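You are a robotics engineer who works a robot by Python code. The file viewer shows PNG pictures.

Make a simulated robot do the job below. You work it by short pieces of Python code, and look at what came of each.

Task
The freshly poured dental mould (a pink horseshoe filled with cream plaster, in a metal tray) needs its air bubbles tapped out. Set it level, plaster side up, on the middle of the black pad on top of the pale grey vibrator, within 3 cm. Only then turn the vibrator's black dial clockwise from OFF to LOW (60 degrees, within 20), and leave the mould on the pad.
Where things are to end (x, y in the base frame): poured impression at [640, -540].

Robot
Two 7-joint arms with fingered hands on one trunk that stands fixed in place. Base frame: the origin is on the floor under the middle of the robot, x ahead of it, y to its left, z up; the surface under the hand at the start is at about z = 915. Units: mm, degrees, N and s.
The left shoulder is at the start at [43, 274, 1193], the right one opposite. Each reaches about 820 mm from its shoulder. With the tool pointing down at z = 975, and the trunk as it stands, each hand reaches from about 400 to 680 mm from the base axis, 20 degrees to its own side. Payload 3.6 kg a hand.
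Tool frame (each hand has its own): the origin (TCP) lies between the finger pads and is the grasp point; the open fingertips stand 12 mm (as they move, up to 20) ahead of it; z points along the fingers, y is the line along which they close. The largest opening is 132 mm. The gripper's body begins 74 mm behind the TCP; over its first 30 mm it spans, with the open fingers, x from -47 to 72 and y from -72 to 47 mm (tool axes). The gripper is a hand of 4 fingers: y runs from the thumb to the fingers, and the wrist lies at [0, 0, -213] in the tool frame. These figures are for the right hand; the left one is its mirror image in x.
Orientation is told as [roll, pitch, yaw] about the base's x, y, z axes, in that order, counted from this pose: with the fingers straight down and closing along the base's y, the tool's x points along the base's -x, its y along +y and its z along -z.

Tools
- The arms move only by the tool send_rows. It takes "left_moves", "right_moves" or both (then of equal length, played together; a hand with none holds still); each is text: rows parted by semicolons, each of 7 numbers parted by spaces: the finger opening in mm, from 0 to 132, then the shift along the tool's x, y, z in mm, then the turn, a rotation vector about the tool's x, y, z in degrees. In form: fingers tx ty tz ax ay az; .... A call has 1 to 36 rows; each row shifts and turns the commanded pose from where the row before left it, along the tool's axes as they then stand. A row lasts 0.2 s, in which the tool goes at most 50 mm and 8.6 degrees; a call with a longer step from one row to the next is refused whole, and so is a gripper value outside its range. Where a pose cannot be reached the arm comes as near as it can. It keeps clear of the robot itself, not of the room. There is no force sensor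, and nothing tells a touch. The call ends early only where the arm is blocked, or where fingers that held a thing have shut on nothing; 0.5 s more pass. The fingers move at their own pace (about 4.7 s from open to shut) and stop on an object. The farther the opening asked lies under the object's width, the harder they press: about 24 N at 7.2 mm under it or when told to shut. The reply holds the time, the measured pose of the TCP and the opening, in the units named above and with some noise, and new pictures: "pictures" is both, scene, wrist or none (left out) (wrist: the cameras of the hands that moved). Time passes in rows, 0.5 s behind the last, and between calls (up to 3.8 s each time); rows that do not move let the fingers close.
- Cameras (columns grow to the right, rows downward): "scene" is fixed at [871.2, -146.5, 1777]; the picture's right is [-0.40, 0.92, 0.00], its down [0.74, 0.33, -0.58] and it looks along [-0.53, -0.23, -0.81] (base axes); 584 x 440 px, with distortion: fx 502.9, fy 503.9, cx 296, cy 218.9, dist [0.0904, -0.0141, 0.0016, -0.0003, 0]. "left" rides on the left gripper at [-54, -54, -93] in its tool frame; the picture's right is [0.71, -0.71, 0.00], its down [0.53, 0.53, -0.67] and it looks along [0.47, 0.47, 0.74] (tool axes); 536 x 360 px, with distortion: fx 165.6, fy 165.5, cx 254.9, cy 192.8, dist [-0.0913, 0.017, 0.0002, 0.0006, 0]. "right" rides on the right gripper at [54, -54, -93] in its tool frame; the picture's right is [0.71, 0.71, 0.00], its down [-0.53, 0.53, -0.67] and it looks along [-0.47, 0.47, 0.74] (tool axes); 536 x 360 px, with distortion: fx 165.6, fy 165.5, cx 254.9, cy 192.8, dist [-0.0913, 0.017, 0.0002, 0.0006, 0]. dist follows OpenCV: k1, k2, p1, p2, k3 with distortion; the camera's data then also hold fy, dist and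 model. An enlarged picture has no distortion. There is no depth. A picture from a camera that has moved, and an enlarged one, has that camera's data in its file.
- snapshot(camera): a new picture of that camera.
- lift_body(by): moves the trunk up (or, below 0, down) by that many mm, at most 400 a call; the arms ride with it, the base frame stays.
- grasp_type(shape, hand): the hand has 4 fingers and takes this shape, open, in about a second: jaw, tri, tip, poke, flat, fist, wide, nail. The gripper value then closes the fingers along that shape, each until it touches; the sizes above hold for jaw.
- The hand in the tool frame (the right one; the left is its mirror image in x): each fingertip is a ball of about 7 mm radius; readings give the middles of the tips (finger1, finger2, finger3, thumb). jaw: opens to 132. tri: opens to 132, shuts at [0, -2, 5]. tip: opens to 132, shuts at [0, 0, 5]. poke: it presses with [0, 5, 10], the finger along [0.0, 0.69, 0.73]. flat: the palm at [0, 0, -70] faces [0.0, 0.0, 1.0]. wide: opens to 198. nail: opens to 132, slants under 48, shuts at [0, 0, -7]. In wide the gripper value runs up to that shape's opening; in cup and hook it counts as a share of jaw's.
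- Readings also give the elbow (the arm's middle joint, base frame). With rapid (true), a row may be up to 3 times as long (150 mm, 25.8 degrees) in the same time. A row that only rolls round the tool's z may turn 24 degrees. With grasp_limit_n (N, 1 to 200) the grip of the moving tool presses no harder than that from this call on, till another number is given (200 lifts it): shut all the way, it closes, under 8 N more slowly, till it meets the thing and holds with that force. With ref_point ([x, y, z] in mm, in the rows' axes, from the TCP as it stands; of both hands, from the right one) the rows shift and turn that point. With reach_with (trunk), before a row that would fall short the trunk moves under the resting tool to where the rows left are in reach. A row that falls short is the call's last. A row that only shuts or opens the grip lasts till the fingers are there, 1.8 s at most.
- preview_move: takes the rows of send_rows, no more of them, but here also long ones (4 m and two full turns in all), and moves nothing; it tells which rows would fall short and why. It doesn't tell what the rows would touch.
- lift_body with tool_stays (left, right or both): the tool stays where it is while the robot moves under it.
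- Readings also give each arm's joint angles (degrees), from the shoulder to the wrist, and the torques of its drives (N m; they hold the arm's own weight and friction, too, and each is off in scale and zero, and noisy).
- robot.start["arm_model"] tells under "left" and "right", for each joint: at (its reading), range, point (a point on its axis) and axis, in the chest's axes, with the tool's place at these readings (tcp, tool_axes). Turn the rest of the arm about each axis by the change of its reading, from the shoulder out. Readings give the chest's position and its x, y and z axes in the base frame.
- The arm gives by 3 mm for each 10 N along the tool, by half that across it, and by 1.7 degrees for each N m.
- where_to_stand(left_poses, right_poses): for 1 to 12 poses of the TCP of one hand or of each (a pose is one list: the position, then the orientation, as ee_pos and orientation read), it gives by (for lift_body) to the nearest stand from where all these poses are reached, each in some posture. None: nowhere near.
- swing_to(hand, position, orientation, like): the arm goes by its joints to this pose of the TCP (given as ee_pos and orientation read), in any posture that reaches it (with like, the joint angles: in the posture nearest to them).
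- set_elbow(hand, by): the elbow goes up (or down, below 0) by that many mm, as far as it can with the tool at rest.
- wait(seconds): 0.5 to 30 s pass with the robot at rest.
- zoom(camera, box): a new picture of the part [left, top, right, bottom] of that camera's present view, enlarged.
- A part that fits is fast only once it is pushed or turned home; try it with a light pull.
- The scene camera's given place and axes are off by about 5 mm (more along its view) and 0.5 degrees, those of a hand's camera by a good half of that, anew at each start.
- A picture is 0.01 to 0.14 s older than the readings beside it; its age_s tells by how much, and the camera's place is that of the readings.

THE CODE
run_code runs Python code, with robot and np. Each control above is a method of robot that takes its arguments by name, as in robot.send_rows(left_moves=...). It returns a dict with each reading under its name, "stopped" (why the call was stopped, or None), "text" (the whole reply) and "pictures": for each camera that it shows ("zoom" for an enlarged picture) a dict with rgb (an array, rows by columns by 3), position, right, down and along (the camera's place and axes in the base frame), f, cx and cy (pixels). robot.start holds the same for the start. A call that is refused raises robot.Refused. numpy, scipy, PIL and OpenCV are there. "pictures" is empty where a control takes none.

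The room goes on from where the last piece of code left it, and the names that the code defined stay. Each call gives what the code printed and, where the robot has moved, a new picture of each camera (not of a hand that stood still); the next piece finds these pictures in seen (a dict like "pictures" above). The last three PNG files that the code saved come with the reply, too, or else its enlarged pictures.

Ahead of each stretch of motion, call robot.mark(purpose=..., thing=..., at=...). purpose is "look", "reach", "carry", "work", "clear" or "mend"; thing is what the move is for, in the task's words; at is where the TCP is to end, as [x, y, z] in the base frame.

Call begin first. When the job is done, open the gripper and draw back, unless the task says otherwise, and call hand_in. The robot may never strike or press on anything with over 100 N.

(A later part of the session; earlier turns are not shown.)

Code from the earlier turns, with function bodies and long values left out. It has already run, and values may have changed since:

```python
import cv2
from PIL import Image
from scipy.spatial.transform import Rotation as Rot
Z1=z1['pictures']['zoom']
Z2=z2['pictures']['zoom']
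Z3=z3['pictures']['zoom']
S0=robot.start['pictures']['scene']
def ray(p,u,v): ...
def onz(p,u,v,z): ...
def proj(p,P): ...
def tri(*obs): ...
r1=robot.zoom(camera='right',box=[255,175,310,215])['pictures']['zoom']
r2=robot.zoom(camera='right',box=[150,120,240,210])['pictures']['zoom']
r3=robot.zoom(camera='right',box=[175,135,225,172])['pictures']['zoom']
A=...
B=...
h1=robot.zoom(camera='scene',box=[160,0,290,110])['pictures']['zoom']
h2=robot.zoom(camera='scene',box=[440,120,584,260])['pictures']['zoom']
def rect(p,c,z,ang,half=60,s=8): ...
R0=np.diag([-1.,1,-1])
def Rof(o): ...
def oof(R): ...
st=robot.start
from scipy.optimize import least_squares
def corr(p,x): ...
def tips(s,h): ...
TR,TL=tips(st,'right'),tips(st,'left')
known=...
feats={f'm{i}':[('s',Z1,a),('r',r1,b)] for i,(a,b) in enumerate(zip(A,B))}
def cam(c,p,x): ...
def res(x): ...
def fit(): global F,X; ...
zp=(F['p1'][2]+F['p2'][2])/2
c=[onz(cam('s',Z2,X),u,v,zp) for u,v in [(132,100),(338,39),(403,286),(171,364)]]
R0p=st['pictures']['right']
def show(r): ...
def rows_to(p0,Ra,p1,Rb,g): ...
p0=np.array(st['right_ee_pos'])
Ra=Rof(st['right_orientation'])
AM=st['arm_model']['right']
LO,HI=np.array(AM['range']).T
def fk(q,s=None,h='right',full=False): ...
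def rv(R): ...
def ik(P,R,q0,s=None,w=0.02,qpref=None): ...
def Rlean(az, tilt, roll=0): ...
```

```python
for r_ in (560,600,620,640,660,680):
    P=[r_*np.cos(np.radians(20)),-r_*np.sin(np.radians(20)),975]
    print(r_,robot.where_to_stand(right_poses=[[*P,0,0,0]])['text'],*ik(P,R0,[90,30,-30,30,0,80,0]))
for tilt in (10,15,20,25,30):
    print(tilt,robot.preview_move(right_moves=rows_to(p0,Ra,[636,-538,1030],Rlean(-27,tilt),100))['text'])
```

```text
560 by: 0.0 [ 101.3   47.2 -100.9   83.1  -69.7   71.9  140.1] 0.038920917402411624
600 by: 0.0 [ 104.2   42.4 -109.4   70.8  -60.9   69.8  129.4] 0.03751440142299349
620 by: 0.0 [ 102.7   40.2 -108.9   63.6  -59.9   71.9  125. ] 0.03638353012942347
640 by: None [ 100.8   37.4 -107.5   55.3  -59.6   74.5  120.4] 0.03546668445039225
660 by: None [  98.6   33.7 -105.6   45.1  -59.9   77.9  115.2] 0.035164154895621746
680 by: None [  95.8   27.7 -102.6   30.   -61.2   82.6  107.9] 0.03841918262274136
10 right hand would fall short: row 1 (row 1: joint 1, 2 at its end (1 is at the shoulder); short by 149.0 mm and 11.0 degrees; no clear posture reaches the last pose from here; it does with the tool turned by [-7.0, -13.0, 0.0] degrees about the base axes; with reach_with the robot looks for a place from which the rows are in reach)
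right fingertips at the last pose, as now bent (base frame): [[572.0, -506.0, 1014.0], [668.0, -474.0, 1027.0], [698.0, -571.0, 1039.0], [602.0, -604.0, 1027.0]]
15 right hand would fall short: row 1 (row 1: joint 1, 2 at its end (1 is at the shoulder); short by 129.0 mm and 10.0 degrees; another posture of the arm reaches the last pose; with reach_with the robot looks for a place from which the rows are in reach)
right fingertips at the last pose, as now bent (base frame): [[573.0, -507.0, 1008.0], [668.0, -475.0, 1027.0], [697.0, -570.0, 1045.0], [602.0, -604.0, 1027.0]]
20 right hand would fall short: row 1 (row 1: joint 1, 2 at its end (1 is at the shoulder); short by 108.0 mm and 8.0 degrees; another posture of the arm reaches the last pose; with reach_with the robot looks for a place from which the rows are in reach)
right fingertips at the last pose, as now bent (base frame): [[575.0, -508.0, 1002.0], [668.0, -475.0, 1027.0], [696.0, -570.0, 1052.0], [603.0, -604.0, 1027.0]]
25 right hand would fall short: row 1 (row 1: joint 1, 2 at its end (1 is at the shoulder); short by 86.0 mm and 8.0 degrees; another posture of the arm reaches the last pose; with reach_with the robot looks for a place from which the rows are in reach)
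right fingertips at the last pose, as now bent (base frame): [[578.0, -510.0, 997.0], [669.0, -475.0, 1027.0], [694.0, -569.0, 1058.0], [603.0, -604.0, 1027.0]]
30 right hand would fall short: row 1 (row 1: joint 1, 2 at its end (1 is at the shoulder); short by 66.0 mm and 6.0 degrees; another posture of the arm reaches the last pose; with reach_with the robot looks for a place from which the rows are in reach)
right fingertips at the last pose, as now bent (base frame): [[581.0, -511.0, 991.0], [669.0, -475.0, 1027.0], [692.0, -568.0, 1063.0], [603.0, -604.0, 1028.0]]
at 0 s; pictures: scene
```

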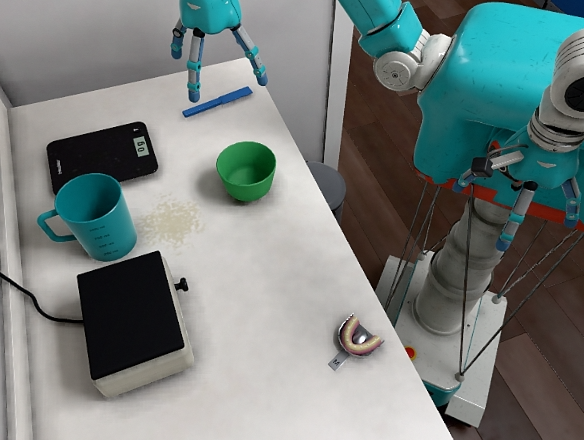

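```python
q0=np.array(st['right_joint angles'])
def segd(P,a,b):
    t=np.clip(np.dot(P-a,b-a)/np.dot(b-a,b-a),0,1);return np.linalg.norm(P-a-t*(b-a))
LP=[*TL,TL[3]+[0,20,45],TL[0]+[-20,0,45],np.array([412,-100,1310.])]
def info(q,s=None):
    P,R,pts=fk(q,s,full=True)
    d=min(min(segd(L,pts[3],pts[5]),segd(L,pts[4],pts[5]),segd(L,pts[5],P-74*R[:,2])) for L in LP)
    return f'elbow {pts[3].round()} wrist {pts[5].round()} dleft {d:.0f}'
def manifold(P,R,n=40):
    rng=np.random.default_rng(0);S=[]
    for i in range(n):
        q,e=ik(np.array(P,float),R,rng.uniform(LO,HI),w=0.002)
        if e<.5 and all(np.abs(q-s).max()>15 for s in S): S.append(q)
    for q in sorted(S,key=lambda q:(q[5]>0,q[2])): print(q.round(),info(q),'dist',np.linalg.norm(q-q0).round())
print('grasp');manifold([496,-179,932],Rlean(-21,20))
print('pad');manifold([633,-536,1030],Rlean(-27,20))
n_=np.array([1,-1,0])/2**.5
def Rdial(phi,roll,al=20): return Rot.from_rotvec(n_*np.radians(phi)).as_matrix()@Rlean(-45,90-al,roll)
print('dial start');manifold([538,-500,958],Rdial(-30,-45))
print('dial end');manifold([538,-500,958],Rdial(30,-45))
print(Rdial(0,-45)@[54,-54,-93])
```

```text
grasp
[ 101.   48. -105.  107.   78.  -65.   14.] elbow [ 327. -389. 1266.] wrist [ 428. -153. 1132.] dleft 119 dist 284.0
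[ 89.  49. -89. 107.  72. -76.  11.] elbow [ 327. -412. 1213.] wrist [ 428. -153. 1132.] dleft 123 dist 279.0
[ 70.  45. -65. 107.  61. -94.   4.] elbow [ 319. -421. 1125.] wrist [ 428. -153. 1132.] dleft 124 dist 277.0
[  51.   29.  -37.  106.   39. -114.  -14.] elbow [ 293. -379. 1013.] wrist [ 428. -153. 1132.] dleft 124 dist 287.0
[ 112.   43. -120.  106.  -95.   53. -163.] elbow [ 323. -355. 1311.] wrist [ 428. -153. 1132.] dleft 111 dist 329.0
[  82.   48.  -81.  107. -112.   82. -171.] elbow [ 326. -419. 1185.] wrist [ 428. -153. 1132.] dleft 123 dist 311.0
[  51.   29.  -37.  106. -141.  114.  166.] elbow [ 293. -379. 1013.] wrist [ 428. -153. 1132.] dleft 124 dist 185.0
pad
[ 89.  65. -91.  49.  98. -69. -60.] elbow [ 280. -479. 1236.] wrist [ 568. -503. 1230.] dleft 372 dist 309.0
[ 81.  64. -70.  49.  84. -76. -60.] elbow [ 280. -484. 1209.] wrist [ 568. -503. 1230.] dleft 376 dist 299.0
[ 70.  57. -39.  48.  61. -87. -64.] elbow [ 287. -477. 1166.] wrist [ 568. -503. 1230.] dleft 372 dist 291.0
[ 65.  50. -15.  48.  41. -94. -70.] elbow [ 298. -459. 1136.] wrist [ 568. -503. 1230.] dleft 360 dist 291.0
[  75.   23.   55.   48.  -35.  -96. -101.] elbow [ 346. -348. 1127.] wrist [ 568. -503. 1230.] dleft 253 dist 314.0
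[  97.   20.  111.   49.  -90.  -73. -113.] elbow [ 356. -306. 1219.] wrist [ 568. -503. 1230.] dleft 194 dist 331.0
[ 109.   29.  146.   48. -128.  -57. -107.] elbow [ 340. -331. 1279.] wrist [ 568. -503. 1230.] dleft 227 dist 340.0
[ 109.   56. -146.   48.  -36.   53.  109.] elbow [ 295. -433. 1295.] wrist [ 568. -503. 1230.] dleft 334 dist 215.0
[ 86.  64. -82.  49. -88.  72. 120.] elbow [ 279. -482. 1226.] wrist [ 568. -503. 1230.] dleft 374 dist 162.0
[  65.   46.   -7.   48. -148.   97.  107.] elbow [ 303. -448. 1126.] wrist [ 568. -503. 1230.] dleft 352 dist 162.0
[  65.   40.    8.   48. -163.   99.  101.] elbow [ 313. -427. 1115.] wrist [ 568. -503. 1230.] dleft 335 dist 175.0
[ 83.  19.  75.  49. 125.  89.  72.] elbow [ 355. -323. 1154.] wrist [ 568. -503. 1230.] dleft 221 dist 234.0
[103.  23. 125.  48.  76.  66.  68.] elbow [ 352. -311. 1245.] wrist [ 568. -503. 1230.] dleft 201 dist 233.0
dial start
[ 74.  68. -99. 105.  19. -96. -40.] elbow [ 256. -510. 1178.] wrist [ 422. -333. 1021.] dleft 305 dist 288.0
[ 59.  67. -78. 105.  10. -99. -51.] elbow [ 235. -524. 1131.] wrist [ 422. -333. 1021.] dleft 306 dist 283.0
[ 34.  56. -41. 104.  -9. -99. -75.] elbow [ 196. -513. 1028.] wrist [ 422. -333. 1021.] dleft 306 dist 284.0
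[ 24.  39. -19. 103. -26. -93. -95.] elbow [ 173. -462.  951.] wrist [ 422. -333. 1021.] dleft 306 dist 291.0
[ 98. -22. 133. 104.  36. -14.  75.] elbow [ 300.  -99. 1141.] wrist [ 422. -333. 1021.] dleft 96 dist 269.0
[ 105.   52. -146.  104. -141.   81.  167.] elbow [ 311. -418. 1275.] wrist [ 422. -333. 1021.] dleft 273 dist 246.0
[  71.   68.  -95.  105. -163.   97.  138.] elbow [ 252. -514. 1170.] wrist [ 422. -333. 1021.] dleft 306 dist 198.0
[ 29.  49. -30. 104. 163.  97.  96.] elbow [ 184. -494.  991.] wrist [ 422. -333. 1021.] dleft 306 dist 230.0
[ 21.  28.  -8. 103. 145.  86.  75.] elbow [ 166. -416.  916.] wrist [ 422. -333. 1021.] dleft 306 dist 221.0
[ 25.  -5.  23. 103. 126.  60.  48.] elbow [ 177. -252.  890.] wrist [ 422. -333. 1021.] dleft 304 dist 233.0
[ 37. -21.  45. 104. 121.  43.  34.] elbow [ 202. -170.  927.] wrist [ 422. -333. 1021.] dleft 284 dist 250.0
[ 100.  -20.  136.  104. -138.   15. -112.] elbow [ 304. -102. 1151.] wrist [ 422. -333. 1021.] dleft 86 dist 333.0
[ 105.  -14.  146.  104. -127.   22. -130.] elbow [ 316. -118. 1184.] wrist [ 422. -333. 1021.] dleft 52 dist 342.0
dial end
[ 67.  80. -95. 114.   1. -77.  18.] elbow [ 199. -552. 1184.] wrist [ 371. -384. 1021.] dleft 338 dist 244.0
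[ 47.  78. -70. 114.  -1. -77.   6.] elbow [ 174. -562. 1138.] wrist [ 371. -384. 1021.] dleft 338 dist 234.0
[ 12.  42.  -9. 112. -15. -70. -43.] elbow [ 112. -486.  942.] wrist [ 371. -384. 1021.] dleft 338 dist 244.0
[ 11.  27.   3. 112. -19. -65. -60.] elbow [ 112. -423.  898.] wrist [ 371. -384. 1021.] dleft 338 dist 256.0
[  38.  -22.   57.  113.  -13.  -46. -131.] elbow [ 202. -169.  927.] wrist [ 371. -384. 1021.] dleft 304 dist 321.0
[ 88. -22. 123. 113.  11. -45. 164.] elbow [ 300. -115. 1099.] wrist [ 371. -384. 1021.] dleft 132 dist 282.0
[102.  -9. 145. 113.  18. -49. 139.] elbow [ 331. -146. 1180.] wrist [ 371. -384. 1021.] dleft 57 dist 287.0
[ 28. -15.  43. 113. 163.  49.  64.] elbow [ 177. -208.  898.] wrist [ 371. -384. 1021.] dleft 325 dist 269.0
[ 103.   -8.  146.  113. -162.   50.  -43.] elbow [ 332. -149. 1186.] wrist [ 371. -384. 1021.] dleft 55 dist 297.0
[-115.8    7.8   31.8]
at 0 s; pictures: none, as the robot has not moved
```

```python
robot.mark(purpose='reach',thing='dental mould in its metal tray',at=[497,-180,933])
s=robot.grasp_type(shape='tip',hand='right');show(s)
Rg=Rlean(-20.7,20,-180)
for Ppre in ([478,-190,1000],[480,-205,1010]):
    qg,e=ik(np.array(Ppre,float),Rg,[80,55,-70,105,-110,90,5]);print(qg,e,info(qg))
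for t in np.linspace(0,1,11):
    q=q0+(qg-q0)*t;P,R=fk(q);print(P,R[:,2],info(q))
```

```text
clock: 0.9
left_ee_pos: [352.3, -40.8, 1225.2]
left_orientation: [-0.1, 0.1, 0.1]
left_grip_width: 132.0
left_shape: jaw
left_fingertips: [[-72.8, 0.3, 5.2], [-0.3, 72.6, 5.2], [72.8, -0.1, 4.2], [0.1, -71.9, 4.8]]
left_joint angles: [120.6, 23.7, -63.8, 77.4, -62.1, 104.8, -3.4]
left_joint torques: [10.34, 3.97, 4.51, -3.58, 0.15, -0.18, -0.26]
left_elbow: [310.2, 230.5, 1353.8]
right_ee_pos: [329.8, -504.1, 1289.3]
right_orientation: [0.1, 0.0, 0.0]
right_grip_width: 131.9
right_shape: tip
right_fingertips: [[93.7, 0.0, -7.5], [0.1, 72.3, 5.5], [-94.7, 0.3, -6.7], [-0.2, -72.6, 5.2]]
right_joint angles: [1.1, 141.2, 7.6, 76.8, -39.9, 104.7, 87.8]
right_joint torques: [5.15, 7.32, 3.64, -3.08, -0.02, -0.01, 0.04]
right_elbow: [56.4, -473.3, 1410.2]
trunk travel left (down, up): [-441.0, 235.0]
chest position: [6.2, -0.4, 1164.1]
chest axes: [[0.9997, 0.0, -0.0242], [0.0, 1.0, 0.0001], [0.0242, -0.0001, 0.9997]]
[  82.1   52.7  -69.2  112.6 -106.8   92.9    6.7] 0.0009751175189068745 elbow [ 315. -438. 1196.] wrist [ 410. -164. 1200.] dleft 80
[  82.3   55.4  -68.3  113.  -105.5   92.8    4.6] 0.0009412833557113031 elbow [ 307. -449. 1203.] wrist [ 412. -179. 1210.] dleft 90
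[ 328.9 -503.7 1292.3] [-0. -0. -1.] elbow [  57. -475. 1411.] wrist [ 329. -504. 1505.] dleft 416
[ 315.2 -547.  1254.4] [ 0.  0. -1.] elbow [  41. -511. 1379.] wrist [ 313. -554. 1467.] dleft 452
[ 313.3 -571.5 1205.9] [ 0.   0.1 -1. ] elbow [  37. -542. 1342.] wrist [ 313. -586. 1418.] dleft 470
[ 324.1 -575.8 1153.5] [-0.   0.1 -1. ] elbow [  46. -565. 1302.] wrist [ 327. -596. 1365.] dleft 472
[ 345.9 -560.5 1103.7] [-0.   0.1 -1. ] elbow [  68. -579. 1264.] wrist [ 353. -584. 1315.] dleft 458
[ 375.3 -527.2 1061.6] [-0.   0.1 -1. ] elbow [ 101. -583. 1230.] wrist [ 385. -548. 1273.] dleft 429
[ 407.5 -478.6 1030.4] [-0.   0.1 -1. ] elbow [ 141. -576. 1204.] wrist [ 415. -492. 1243.] dleft 383
[ 437.9 -418.2 1011.1] [-0.  0. -1.] elbow [ 186. -559. 1188.] wrist [ 438. -421. 1224.] dleft 320
[ 462.1 -349.8 1003. ] [ 0.1 -0.  -1. ] elbow [ 231. -531. 1183.] wrist [ 447. -340. 1215.] dleft 247
[ 476.8 -277.4 1003.7] [ 0.2 -0.1 -1. ] elbow [ 273. -494. 1188.] wrist [ 438. -258. 1212.] dleft 169
[ 480. -205. 1010.] [ 0.3 -0.1 -0.9] elbow [ 307. -449. 1203.] wrist [ 412. -179. 1210.] dleft 90
at 1 s; pictures: scene
```

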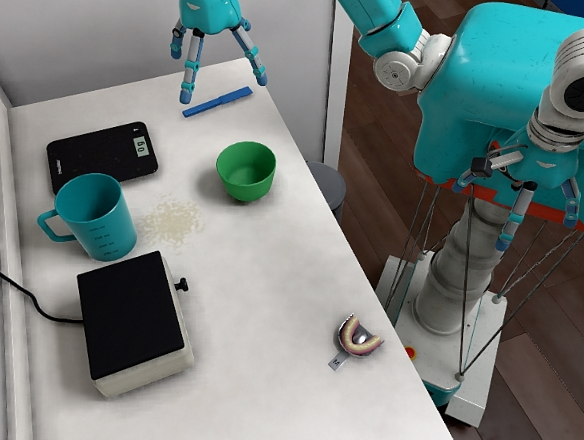

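```python
LEAN=17
Rg=Rlean(-20.7,LEAN,-180)
Ppre=np.array([482,-198,1005.])
qg,e=ik(Ppre,Rg,[80,55,-70,105,-110,90,5]);print(qg,e,info(qg))
s=robot.swing_to(hand='right',position=Ppre.tolist(),orientation=oof(Rg).tolist(),like=qg.tolist());show(s)
```

```text
[  82.    53.8  -68.   110.  -103.2   92.6    3. ] 0.0008310052502557535 elbow [ 312. -443. 1199.] wrist [ 424. -176. 1209.] dleft 97
clock: 5.1
left_ee_pos: [352.5, -40.2, 1225.2]
left_orientation: [-0.1, 0.1, 0.1]
left_grip_width: 132.0
left_shape: jaw
left_fingertips: [[-72.8, 0.3, 5.2], [-0.3, 72.6, 5.2], [72.8, -0.1, 4.2], [0.1, -71.9, 4.8]]
left_joint angles: [120.6, 23.8, -63.8, 77.5, -62.1, 104.9, -3.3]
left_joint torques: [10.32, 4.01, 4.37, -3.54, 0.14, -0.15, -0.28]
left_elbow: [309.0, 232.5, 1351.6]
right_ee_pos: [481.3, -198.2, 1005.2]
right_orientation: [-0.1, 17.2, 159.5]
right_grip_width: 131.7
right_shape: tip
right_fingertips: [[96.0, 0.1, -8.6], [0.1, 72.3, 5.5], [-95.4, -0.3, -9.3], [-0.2, -72.6, 5.2]]
right_joint angles: [81.6, 53.9, -67.0, 110.3, -103.4, 93.1, 2.9]
right_joint torques: [13.04, 2.94, 5.85, 0.02, -0.22, 0.02, 0.1]
right_elbow: [310.1, -443.4, 1197.6]
trunk travel left (down, up): [-441.0, 235.0]
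chest position: [6.4, -0.3, 1164.1]
chest axes: [[0.9997, -0.0002, -0.0243], [0.0002, 1.0, 0.0], [0.0243, 0.0, 0.9997]]
at 5 s; pictures: scene, right
```

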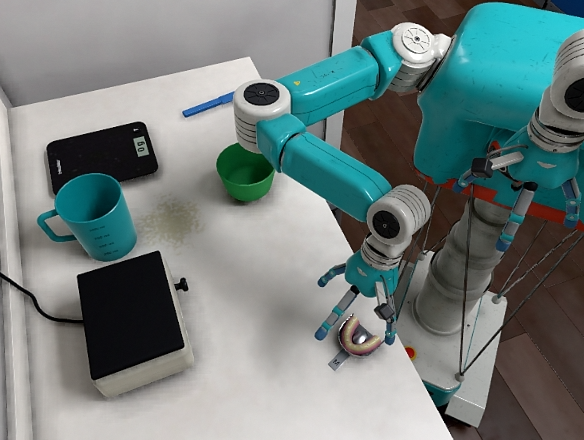

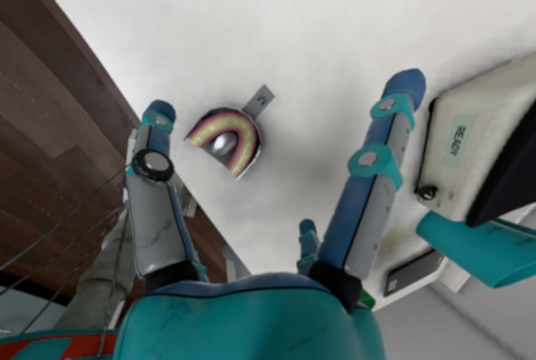

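```python
s1=s;W1=seen['right']
a1=robot.zoom(camera='right',box=[170,75,290,190])['pictures']['zoom']
a2=robot.zoom(camera='right',box=[400,160,470,220])['pictures']['zoom']
h3=robot.zoom(camera='scene',box=[305,265,415,375])['pictures']['zoom']
def save(p,n,g=1,pts=None):
    im=(255*(p['rgb']/255.)**g).astype(np.uint8)
    im=np.array(Image.fromarray(im).resize((im.shape[1]*2,im.shape[0]*2),Image.LANCZOS))
    if pts is not None:
        for u,v in pts: cv2.drawMarker(im,(int(round(2*u+.5)),int(round(2*v+.5))),(255,0,0),cv2.MARKER_CROSS,9,1)
    Image.fromarray(im).save(n+'.png')
pp=proj(cam('r',a1,X),np.array([F[f'm{i}'] for i in range(13)]));print(pp*2);save(a1,'a1',1,pp)
pp=proj(cam('r',a2,X),np.array([F['k'],F['km']]));print(pp*2);save(a2,'a2',.6,pp)
pp=proj(cam('s',h3,X),tips(s1,'right'));print(pp*2);save(h3,'h3',1,pp)
```

```text
[[820.7 129.3]
 [755.5  44.7]
 [600.9 574.7]
 [643.6 496.4]
 [664.9 425.7]
 [659.5 361.9]
 [635.  313.5]
 [584.7 287.6]
 [521.1 290.6]
 [445.3 321.5]
 [366.  385. ]
 [592.  641.6]
 [266.1 394.3]]
[[458.8 377.7]
 [483.1 417.2]]
[[260.2 569.1]
 [280.  147.5]
 [815.9 108.4]
 [817.5 596.4]]
at 5 s; pictures: a1.png, a2.png, h3.png
```

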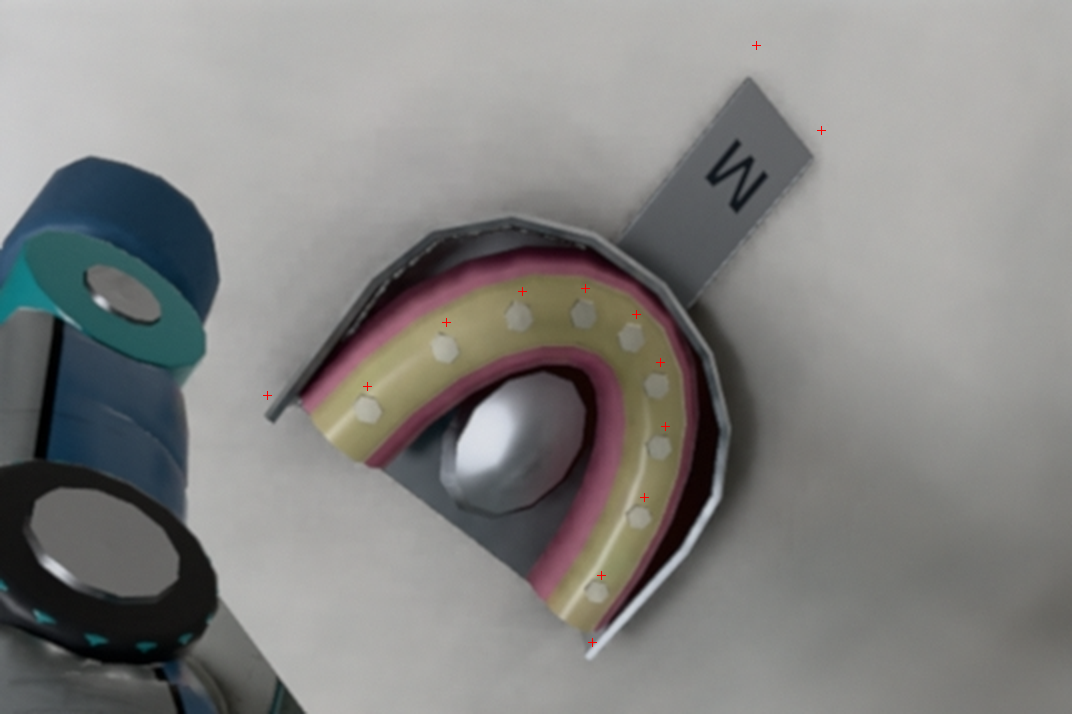

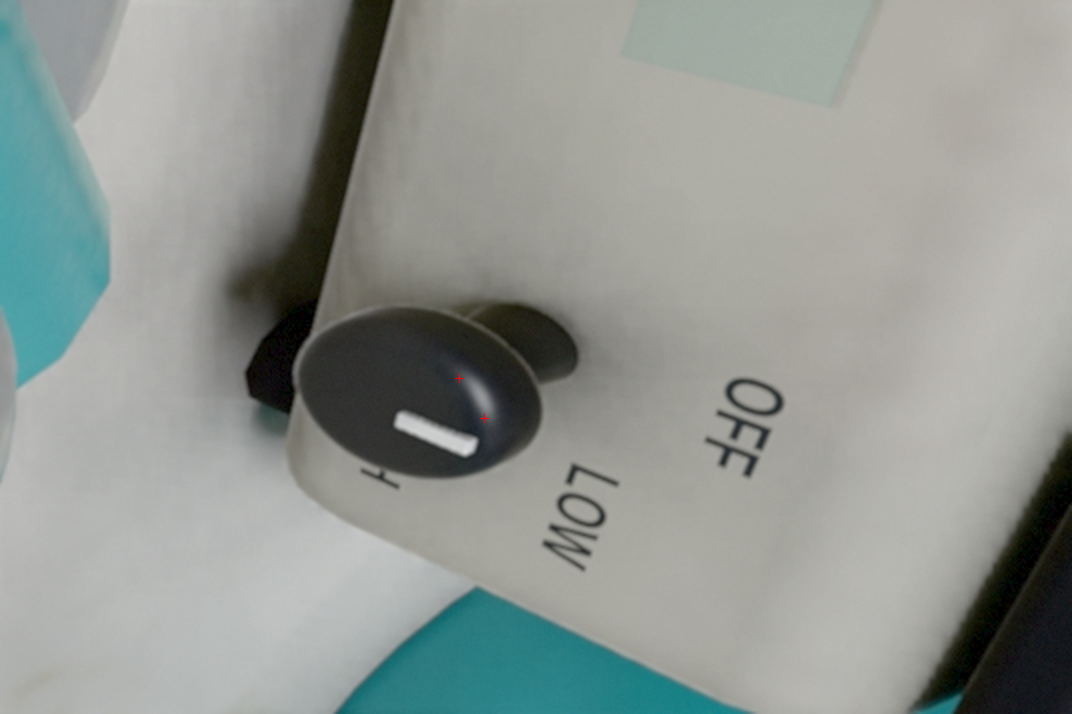

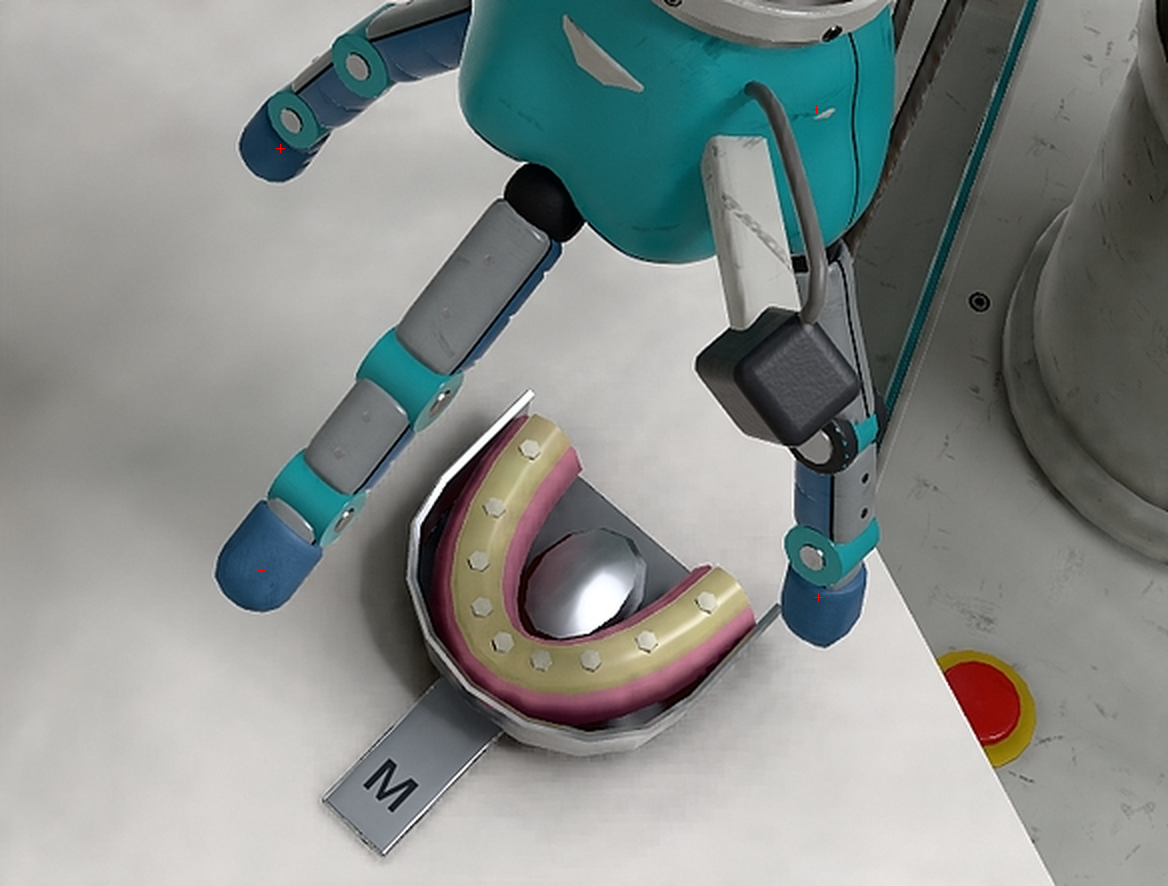

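```python
C=[(813,157),(749,77),(596,591),(638,517),(658,447),(656,385),(631,338),(583,314),(518,317),(444,348),(367,409),(588,657),(270,418)]
hf=lambda uv:((uv[0]-.5)/2,(uv[1]-.5)/2)
for i,uv in enumerate(C): feats[f'm{i}'].append(('r',a1,hf(uv)))
feats['k'].append(('r',a2,hf((420,392))));feats['km'].append(('r',a2,hf((436,433))))
known+= [('s',h3,tips(s1,'right')[0],hf((260,567))),('s',h3,tips(s1,'right')[1],hf((277,143))),('s',h3,tips(s1,'right')[3],hf((822,603)))]
fit()
for uv in ((880,560),(1050,880)):
    e=onz(cam('s',h3,X),*hf(uv),913.5);print('edge',e,e[0]-e[1])
for uv in ((225,605),(300,708)):
    e=onz(cam('r',a1,X),*hf(uv),913.5);print('edge',e,e[0]-e[1])
for uv in ((55,2),(130,105),(240,258)):
    e=onz(cam('r',W1,X),*uv,913.5);print('edge',e,e[0]-e[1])
rear=(F['m11']+F['m12'])/2;hd=(F['m0']+F['m1'])/2
ax=hd-rear;ax[2]=0;print(rear,np.linalg.norm(ax),np.degrees(np.arctan2(ax[1],ax[0])));ax/=np.linalg.norm(ax)
print(rear+28*ax)
print(tri((cam('s',h3,X),*hf((424,502))),(cam('r',a1,X),*hf((684,553)))))
```

```text
X [4.72, -1.8, 4.45, 0.21, 0.31, -0.39, 0.99, -2.51, -0.51, 0.08, 0.11, 0.17]
m0 [ 555.8 -212.3  914.8] [0.1 0.2 0.1]
m1 [ 561.8 -196.   915.7] [0.3 0.2 0.2]
m2 [ 471.9 -198.   938.4] [0.2 0.  0.2]
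m3 [ 488.1 -200.3  938.4] [0.1 0.1 0.2]
m4 [ 501.1 -199.1  938.5] [0.1 0.2 0.2]
m5 [ 510.5 -194.6  938.4] [0.3 0.5 0.2]
m6 [ 516.  -187.9  938.1] [0.  0.1 0.1]
m7 [ 516.5 -179.   938.5] [0.2 0.3 0.2]
m8 [ 512.2 -169.6  937.9] [0.1 0.1 0.1]
m9 [ 503.4 -159.9  938. ] [0.  0.  0.1]
m10 [ 489.8 -151.   938.3] [0.1 0.2 0. ]
m11 [ 456.1 -202.8  931.8] [0.1 0.2 0.1]
m12 [ 481.2 -136.3  931. ] [0.2 0.1 0.1]
p1 [ 518.9 -555.3 1008.5] [0.3 0.3]
p2 [ 655.4 -421.  1009.1] [0.1 0.1]
k [ 538.8 -503.2  954.7] [0.1 0.1 0.1]
km [ 534.9 -499.2  961.5] [0.2 0.3 0.3]
edge [ 453.6 -119.3  913.5] 572.8583952520983
edge [508.3 -64.8 913.5] 573.0346851144149
edge [ 437.6 -133.8  913.5] 571.4126892531335
edge [ 418.8 -152.2  913.5] 571.0132276996799
edge [547.3 -23.6 913.5] 570.8484802812285
edge [494.1 -77.7 913.5] 571.7755763363934
edge [ 308.2 -264.2  913.5] 572.3680428156617
[ 468.7 -169.6  931.4] 96.51805382616577 -21.00222224795406
[ 494.8 -179.6  931.4]
(array([ 479.2, -218.5,  910.9]), [np.float64(1.902798901242875), np.float64(1.9027989012428606)])
at 5 s; pictures: none, as the robot has not moved
```

```python
from scipy.spatial.transform import Slerp
cmdP,cmdR=Ppre.copy(),Rg.copy()
def mkrows(poses):
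    p,R=cmdP,cmdR;out=[]
    for P,Rn,g in poses:
        t=R.T@(np.array(P)-p);w=rv(R.T@Rn)
        out.append(' '.join(f'{v:.3f}' for v in [g,*t,*w]));p,R=np.array(P,float),Rn
    return '; '.join(out)
def go(poses,**k):
    global cmdP,cmdR,s
    s=robot.send_rows(right_moves=mkrows(poses),**k)
    cmdP,cmdR=np.array(poses[-1][0],float),poses[-1][1]
    print('stopped',s['stopped'],'cmd',cmdP,oof(cmdR))
    print('\n'.join(l for l in s['text'].split('\n') if not l.startswith('left_')))
def ease(n): 
    t=np.arange(1,n+1)/n;return t*t*(3-2*t)
def line(P,R,g,n,P0=None,Rs=None):
    P0=cmdP if P0 is None else P0;Rs=cmdR if Rs is None else Rs
    sl=Slerp([0,1],Rot.from_matrix([Rs,R]))
    return [(P0+(np.array(P)-P0)*t,sl(t).as_matrix(),g) for t in ease(n)]
def bez(pts,t):
    pts=[np.array(p,float) for p in pts]
    while len(pts)>1: pts=[a+(b-a)*t for a,b in zip(pts,pts[1:])]
    return pts[0]
Rg=Rlean(-21,LEAN,-180)
pin=rear+27.5*ax;pin[2]=924.5
Pg=pin-5.3*Rg[:,2];print(Pg)
Pa=Pg+[0,0,14]
poses=[(bez([cmdP,Pa+[0,0,30],Pa],t),Rg,94) for t in ease(8)]
print(robot.preview_move(right_moves=mkrows(poses))['text'])
go(poses)
```

```text
[ 492.9 -178.9  929.6]
every row is in reach
right fingertips at the last pose, as now bent (base frame): [[576.0, -211.0, 980.0], [469.0, -247.0, 939.0], [405.0, -145.0, 924.0], [521.0, -111.0, 939.0]]
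stopped None cmd [ 492.9 -178.9  943.6] [  0.  17. 159.]
clock: 7.0
right_ee_pos: [493.0, -177.6, 943.1]
right_orientation: [-0.1, 16.9, 159.0]
right_grip_width: 91.9
right_shape: tip
right_fingertips: [[96.0, 0.1, -8.6], [-0.5, 54.3, 5.1], [-95.4, -0.3, -9.3], [0.5, -54.3, 4.5]]
right_joint angles: [77.4, 47.9, -71.4, 105.8, -110.5, 88.9, 4.6]
right_joint torques: [12.55, 3.19, 5.98, 0.36, -0.25, -0.08, 0.09]
right_elbow: [320.7, -421.7, 1163.3]
right joints allow a turn about the tool's z of: [180.0, -180.0]
trunk travel left (down, up): [-441.0, 235.0]
chest position: [6.5, -0.3, 1164.1]
chest axes: [[0.9997, -0.0001, -0.0244], [0.0001, 1.0, 0.0001], [0.0244, -0.0001, 0.9997]]
at 7 s; pictures: scene, right
```

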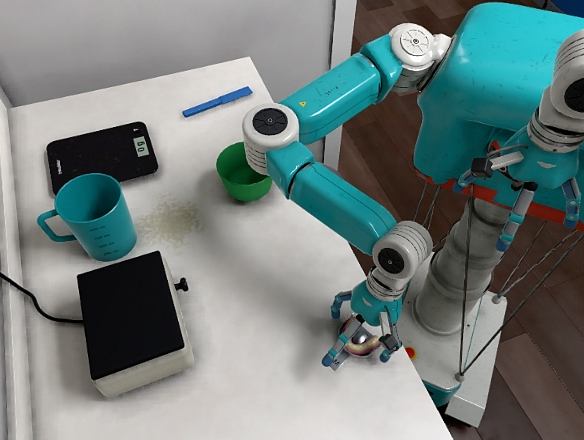

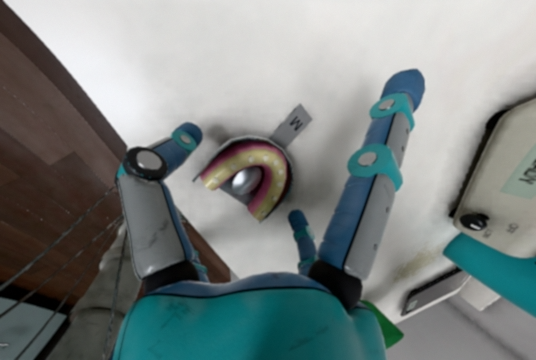

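```python
s2=s
b1=robot.zoom(camera='right',box=[160,95,325,250])['pictures']['zoom']
b2=robot.zoom(camera='right',box=[440,190,520,250])['pictures']['zoom']
h4=robot.zoom(camera='scene',box=[310,280,420,385])['pictures']['zoom']
pp=proj(cam('r',b1,X),np.array([F[f'm{i}'] for i in range(13)]+list(tips(s,'right'))));save(b1,'b1',1,pp)
pp=proj(cam('r',b2,X),np.array([F['k'],F['km']]));print(pp*2);save(b2,'b2',.6,pp)
pp=proj(cam('s',h4,X),tips(s,'right'));save(h4,'h4',1,pp);print(tips(s,'right'))
```

```text
[[463.1 384.9]
 [503.7 442.5]]
[[ 576.4 -209.7  979.2]
 [ 474.5 -228.7  938. ]
 [ 405.4 -143.7  924.3]
 [ 514.1 -127.5  939. ]]
at 7 s; pictures: b1.png, b2.png, h4.png
```

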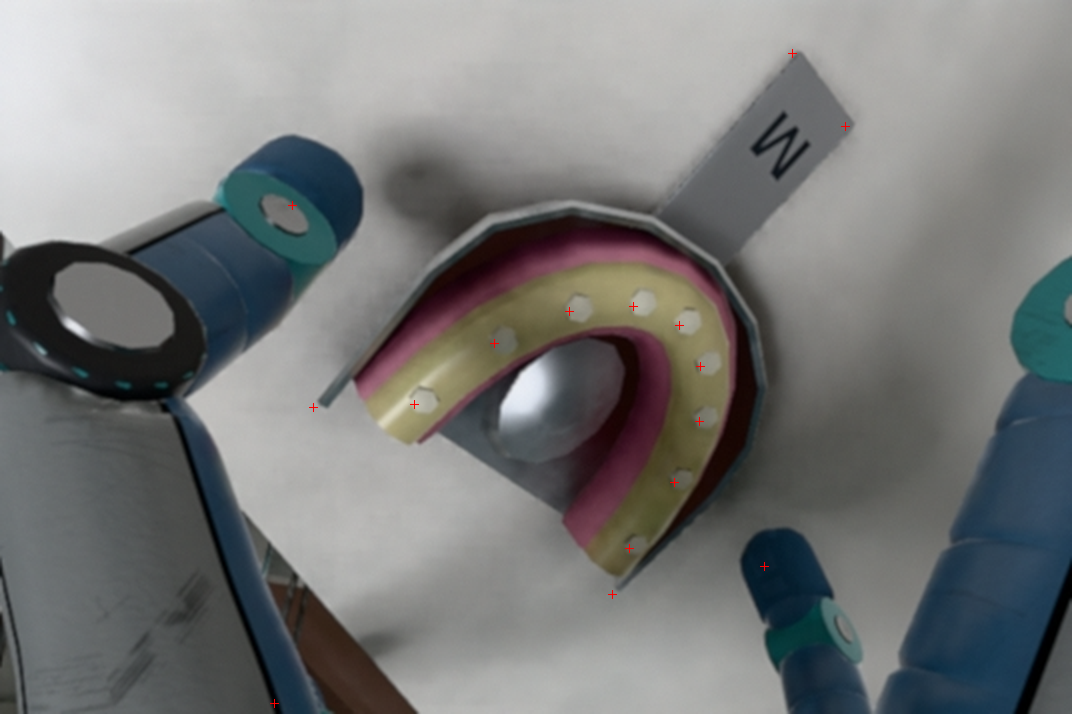

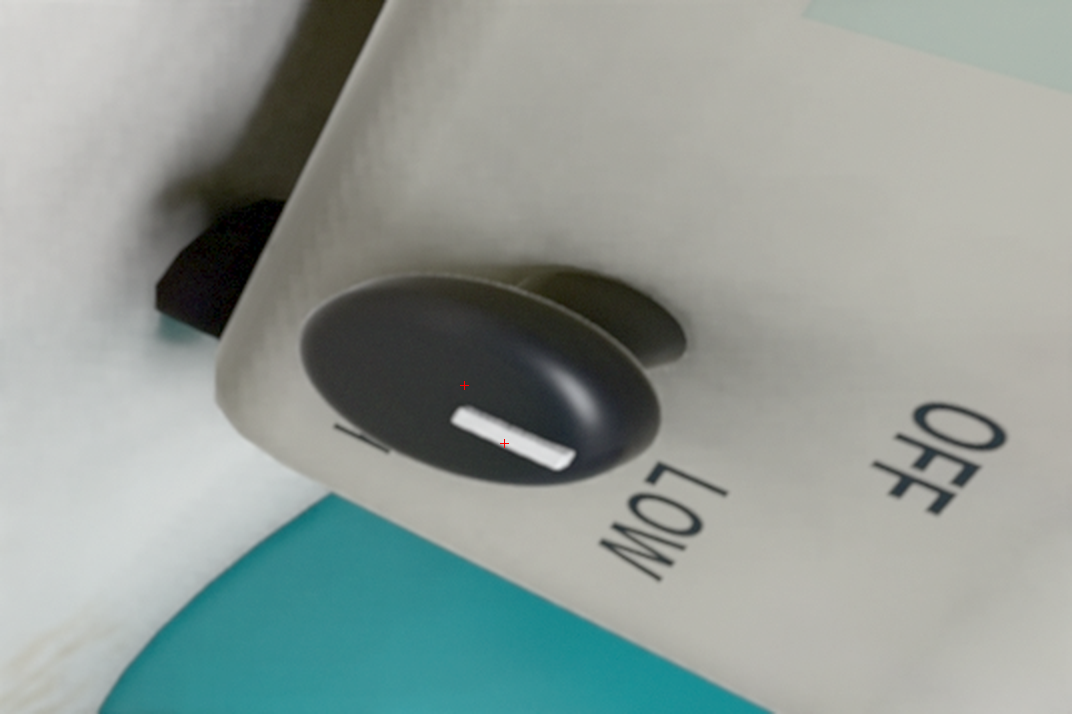

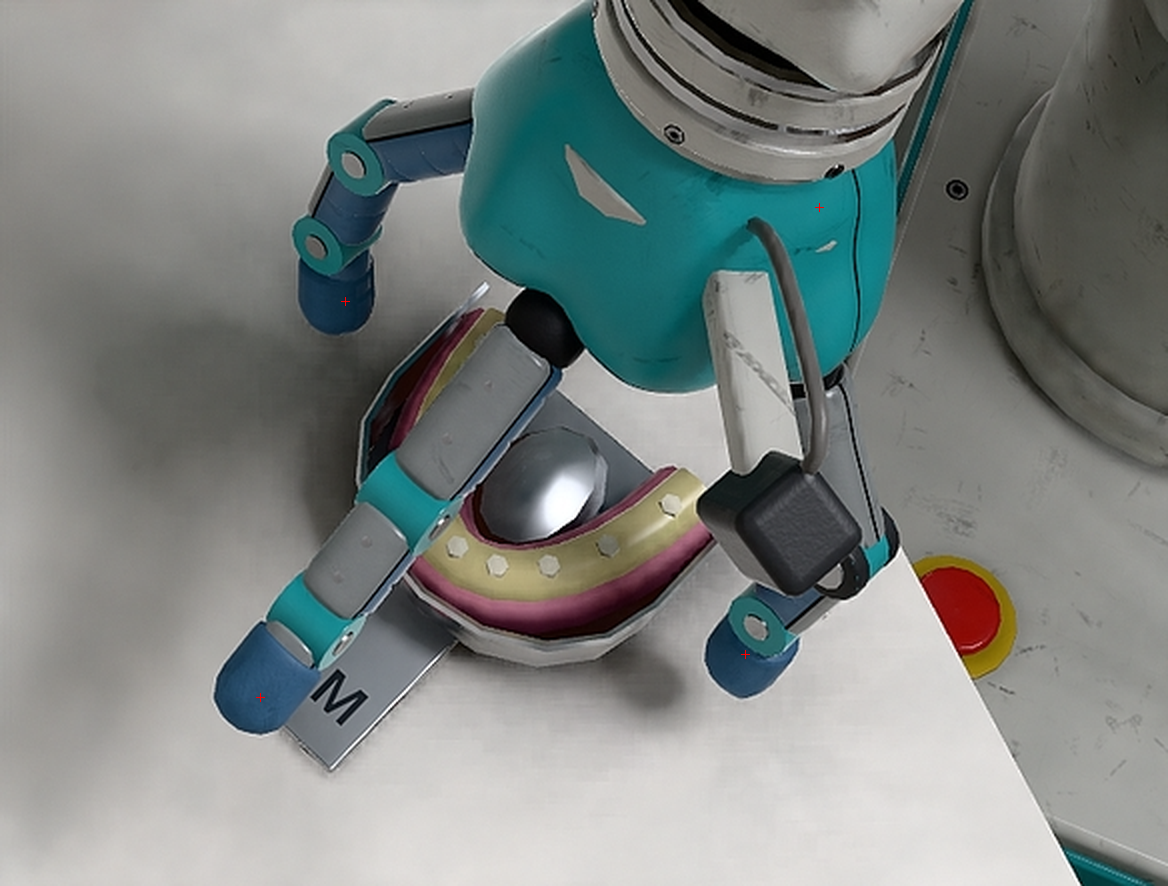

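```python
poses=line(Pg,Rg,84,3)+[(Pg,Rg,55)]+[(Pg,Rg,55)]
go(poses,grasp_limit_n=15)
print(tips(s,'right'))
c1=robot.zoom(camera='right',box=[160,95,325,250])['pictures']['zoom'];s3=s
h5=robot.zoom(camera='scene',box=[310,280,420,385])['pictures']['zoom']
```

```text
stopped None cmd [ 492.9 -178.9  929.6] [  0.  17. 159.]
clock: 9.2
right_ee_pos: [492.2, -178.5, 928.9]
right_orientation: [-0.1, 16.9, 158.9]
right_grip_width: 65.9
right_shape: tip
right_fingertips: [[85.3, -0.3, -0.2], [0.1, 39.1, 4.4], [-88.3, 0.2, -1.9], [0.1, -39.7, 5.2]]
right_joint angles: [76.1, 47.6, -72.2, 105.8, -112.0, 87.7, 4.9]
right_joint torques: [13.57, 3.87, 6.48, 0.26, -0.64, 0.12, 0.02]
right_elbow: [322.1, -420.4, 1157.2]
right joints allow a turn about the tool's z of: [180.0, -180.0]
trunk travel left (down, up): [-441.0, 235.0]
chest position: [6.4, -0.2, 1164.1]
chest axes: [[0.9997, -0.0001, -0.0243], [0.0001, 1.0, 0.0], [0.0243, 0.0, 0.9997]]
[[ 568.4 -207.6  953.9]
 [ 479.4 -215.5  924.7]
 [ 412.8 -148.1  905. ]
 [ 508.  -142.   924. ]]
at 9 s; pictures: scene, right, 061_zoom.png, 062_zoom.png
```

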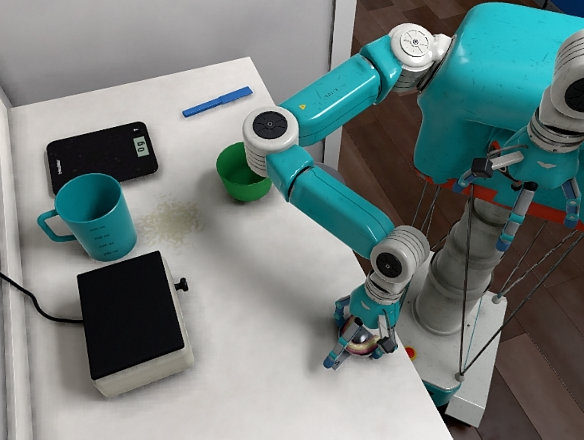

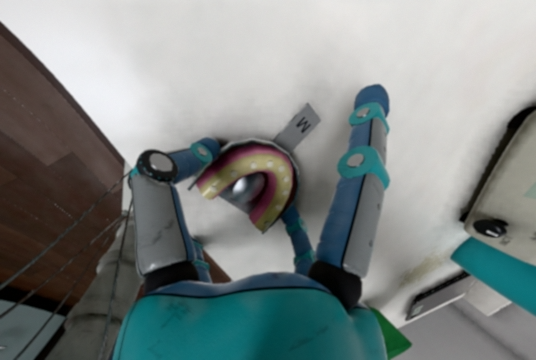

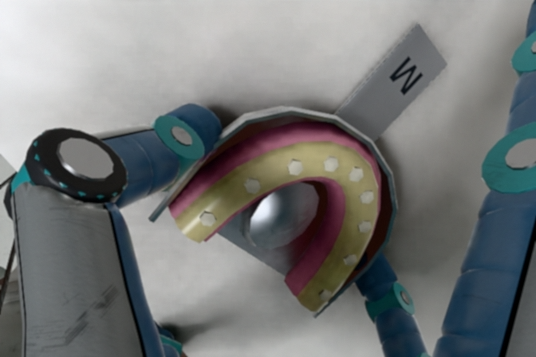

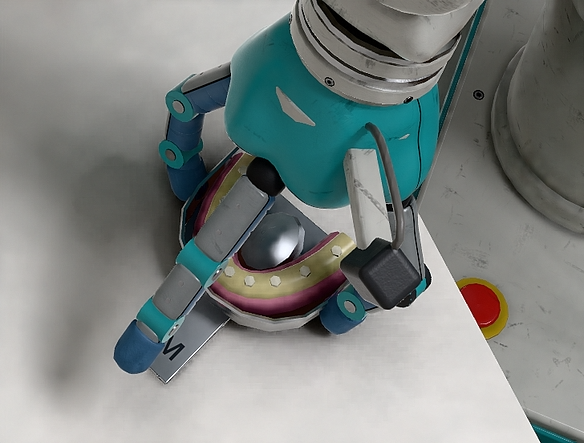

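```python
robot.mark(purpose='carry',thing='dental mould to the middle of the black pad',at=[635,-537,1028])
G=55
go(line(Pg+[-2,2,45],Rg,G,5))
s4=s
c2=robot.zoom(camera='right',box=[160,95,325,250])['pictures']['zoom']
h6=robot.zoom(camera='scene',box=[310,280,420,385])['pictures']['zoom']
save(c1,'c1');save(c2,'c2');save(h6,'h6')
```

```text
stopped None cmd [ 490.9 -176.9  974.6] [  0.  17. 159.]
clock: 10.5
right_ee_pos: [489.7, -177.8, 973.6]
right_orientation: [-0.1, 17.0, 159.0]
right_grip_width: 65.9
right_shape: tip
right_fingertips: [[76.2, -0.6, 3.2], [0.1, 39.1, 4.4], [-81.2, -0.3, 1.9], [0.1, -39.7, 5.2]]
right_joint angles: [80.0, 49.1, -69.2, 107.0, -107.2, 91.5, 4.5]
right_joint torques: [13.45, 3.78, 6.3, 0.38, -0.24, 0.04, 0.05]
right_elbow: [321.3, -426.5, 1178.0]
right joints allow a turn about the tool's z of: [180.0, -180.0]
trunk travel left (down, up): [-441.0, 235.0]
chest position: [6.7, -0.3, 1164.1]
chest axes: [[0.9997, 0.0, -0.0245], [0.0, 1.0, 0.0001], [0.0245, -0.0001, 0.9997]]
at 11 s; pictures: scene, right, c1.png, c2.png, h6.png
```

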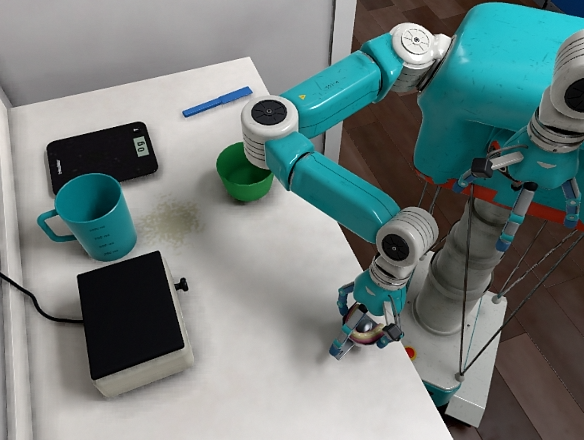

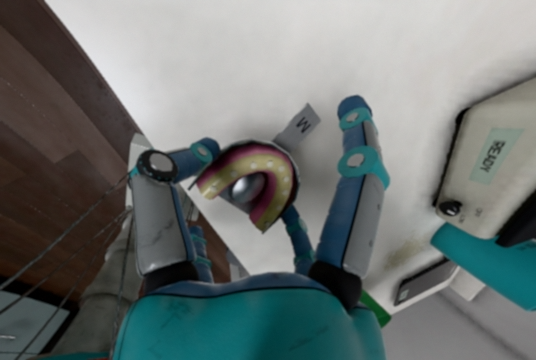

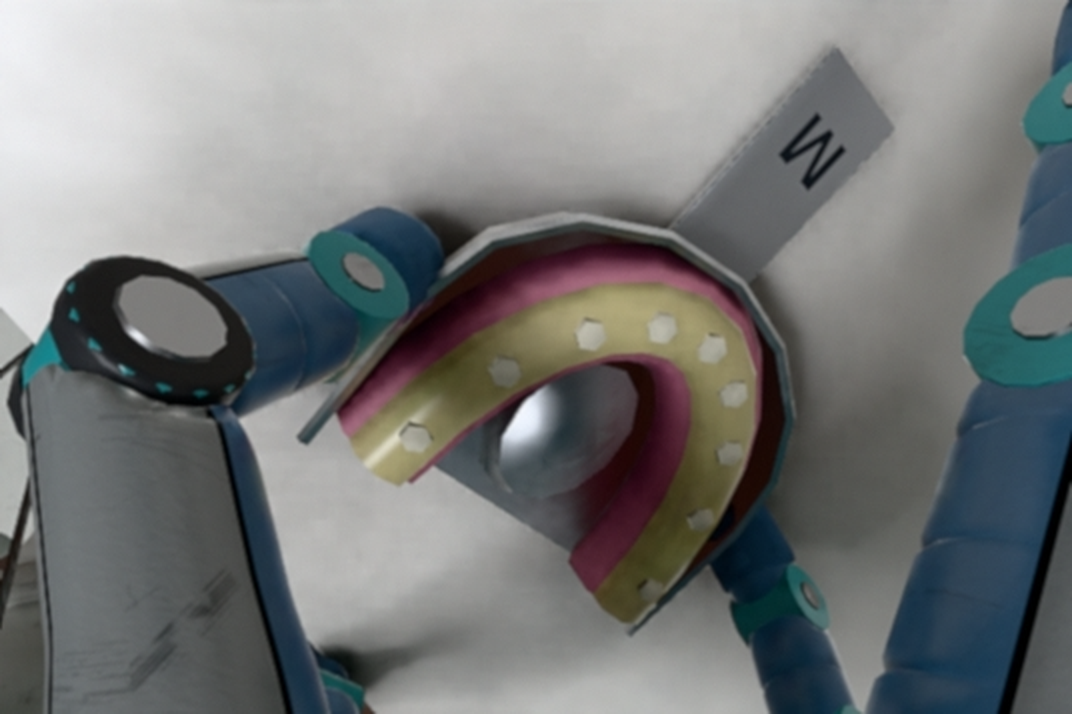

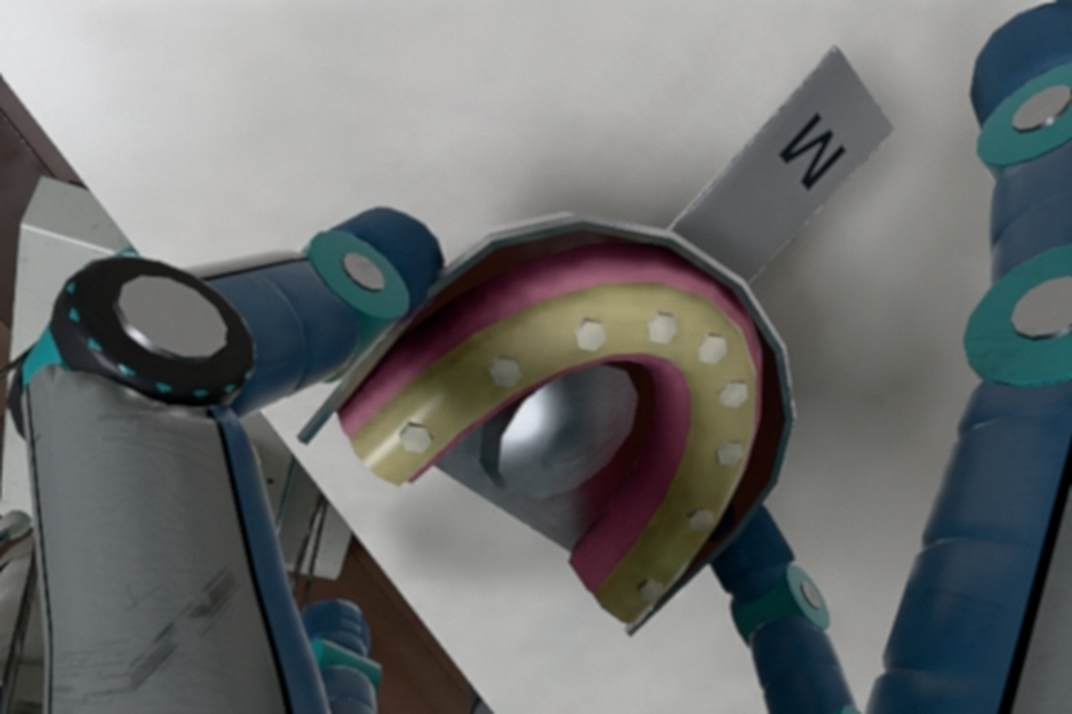

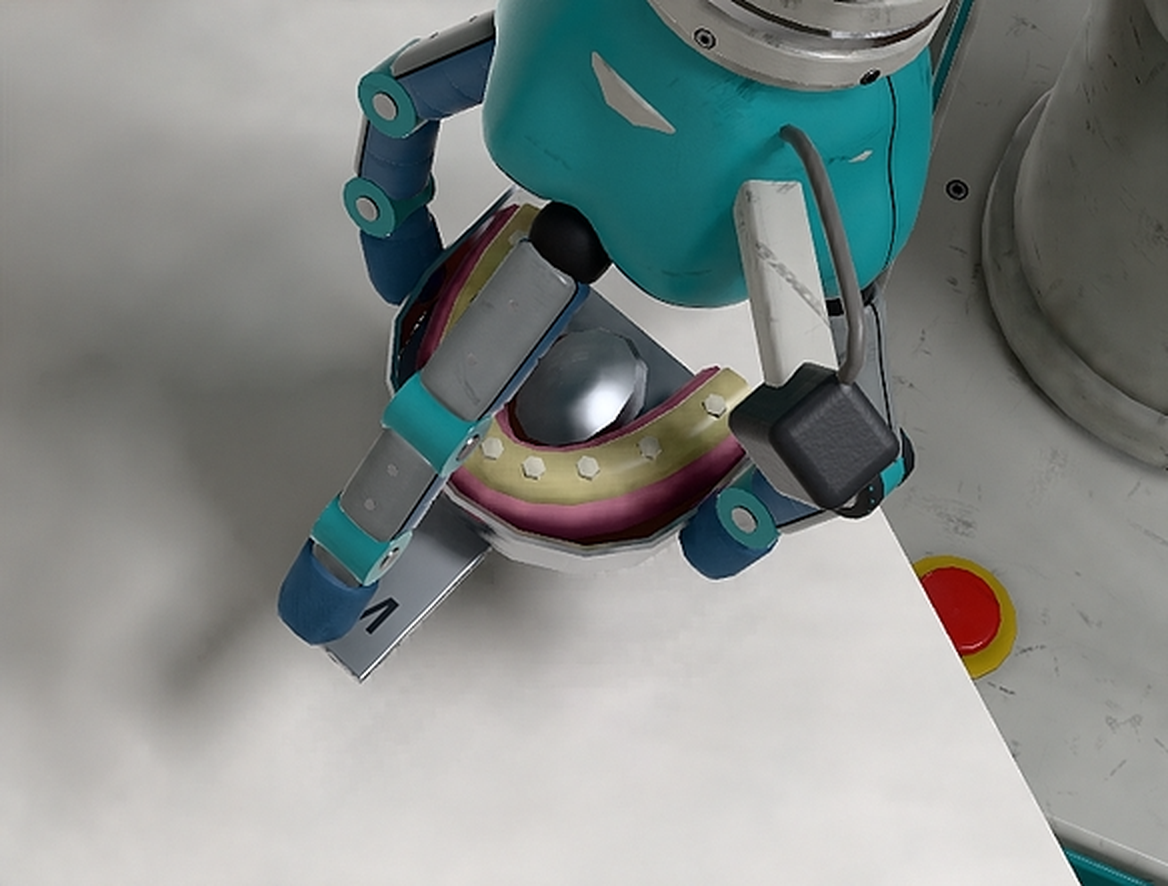

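```python
r=robot.preview_move(right_moves='55 0 0 0 0 0 0');print(r['text'])
r=robot.snapshot(camera='right');print(r['text'])
d1=robot.zoom(camera='right',box=[425,60,536,260])['pictures']['zoom']
d2=robot.zoom(camera='right',box=[470,200,536,260])['pictures']['zoom']
d3=robot.zoom(camera='scene',box=[70,240,200,400])['pictures']['zoom']
save(d1,'d1',.5);save(d2,'d2',.5,proj(cam('r',d2,X),F['p1']));save(d3,'d3',.45)
```

```text
every row is in reach
right fingertips at the last pose, as now bent (base frame): [[559.0, -203.0, 994.0], [478.0, -214.0, 970.0], [419.0, -150.0, 949.0], [507.0, -140.0, 970.0]]
taken
at 11 s; pictures: scene, d1.png, d2.png, d3.png
```

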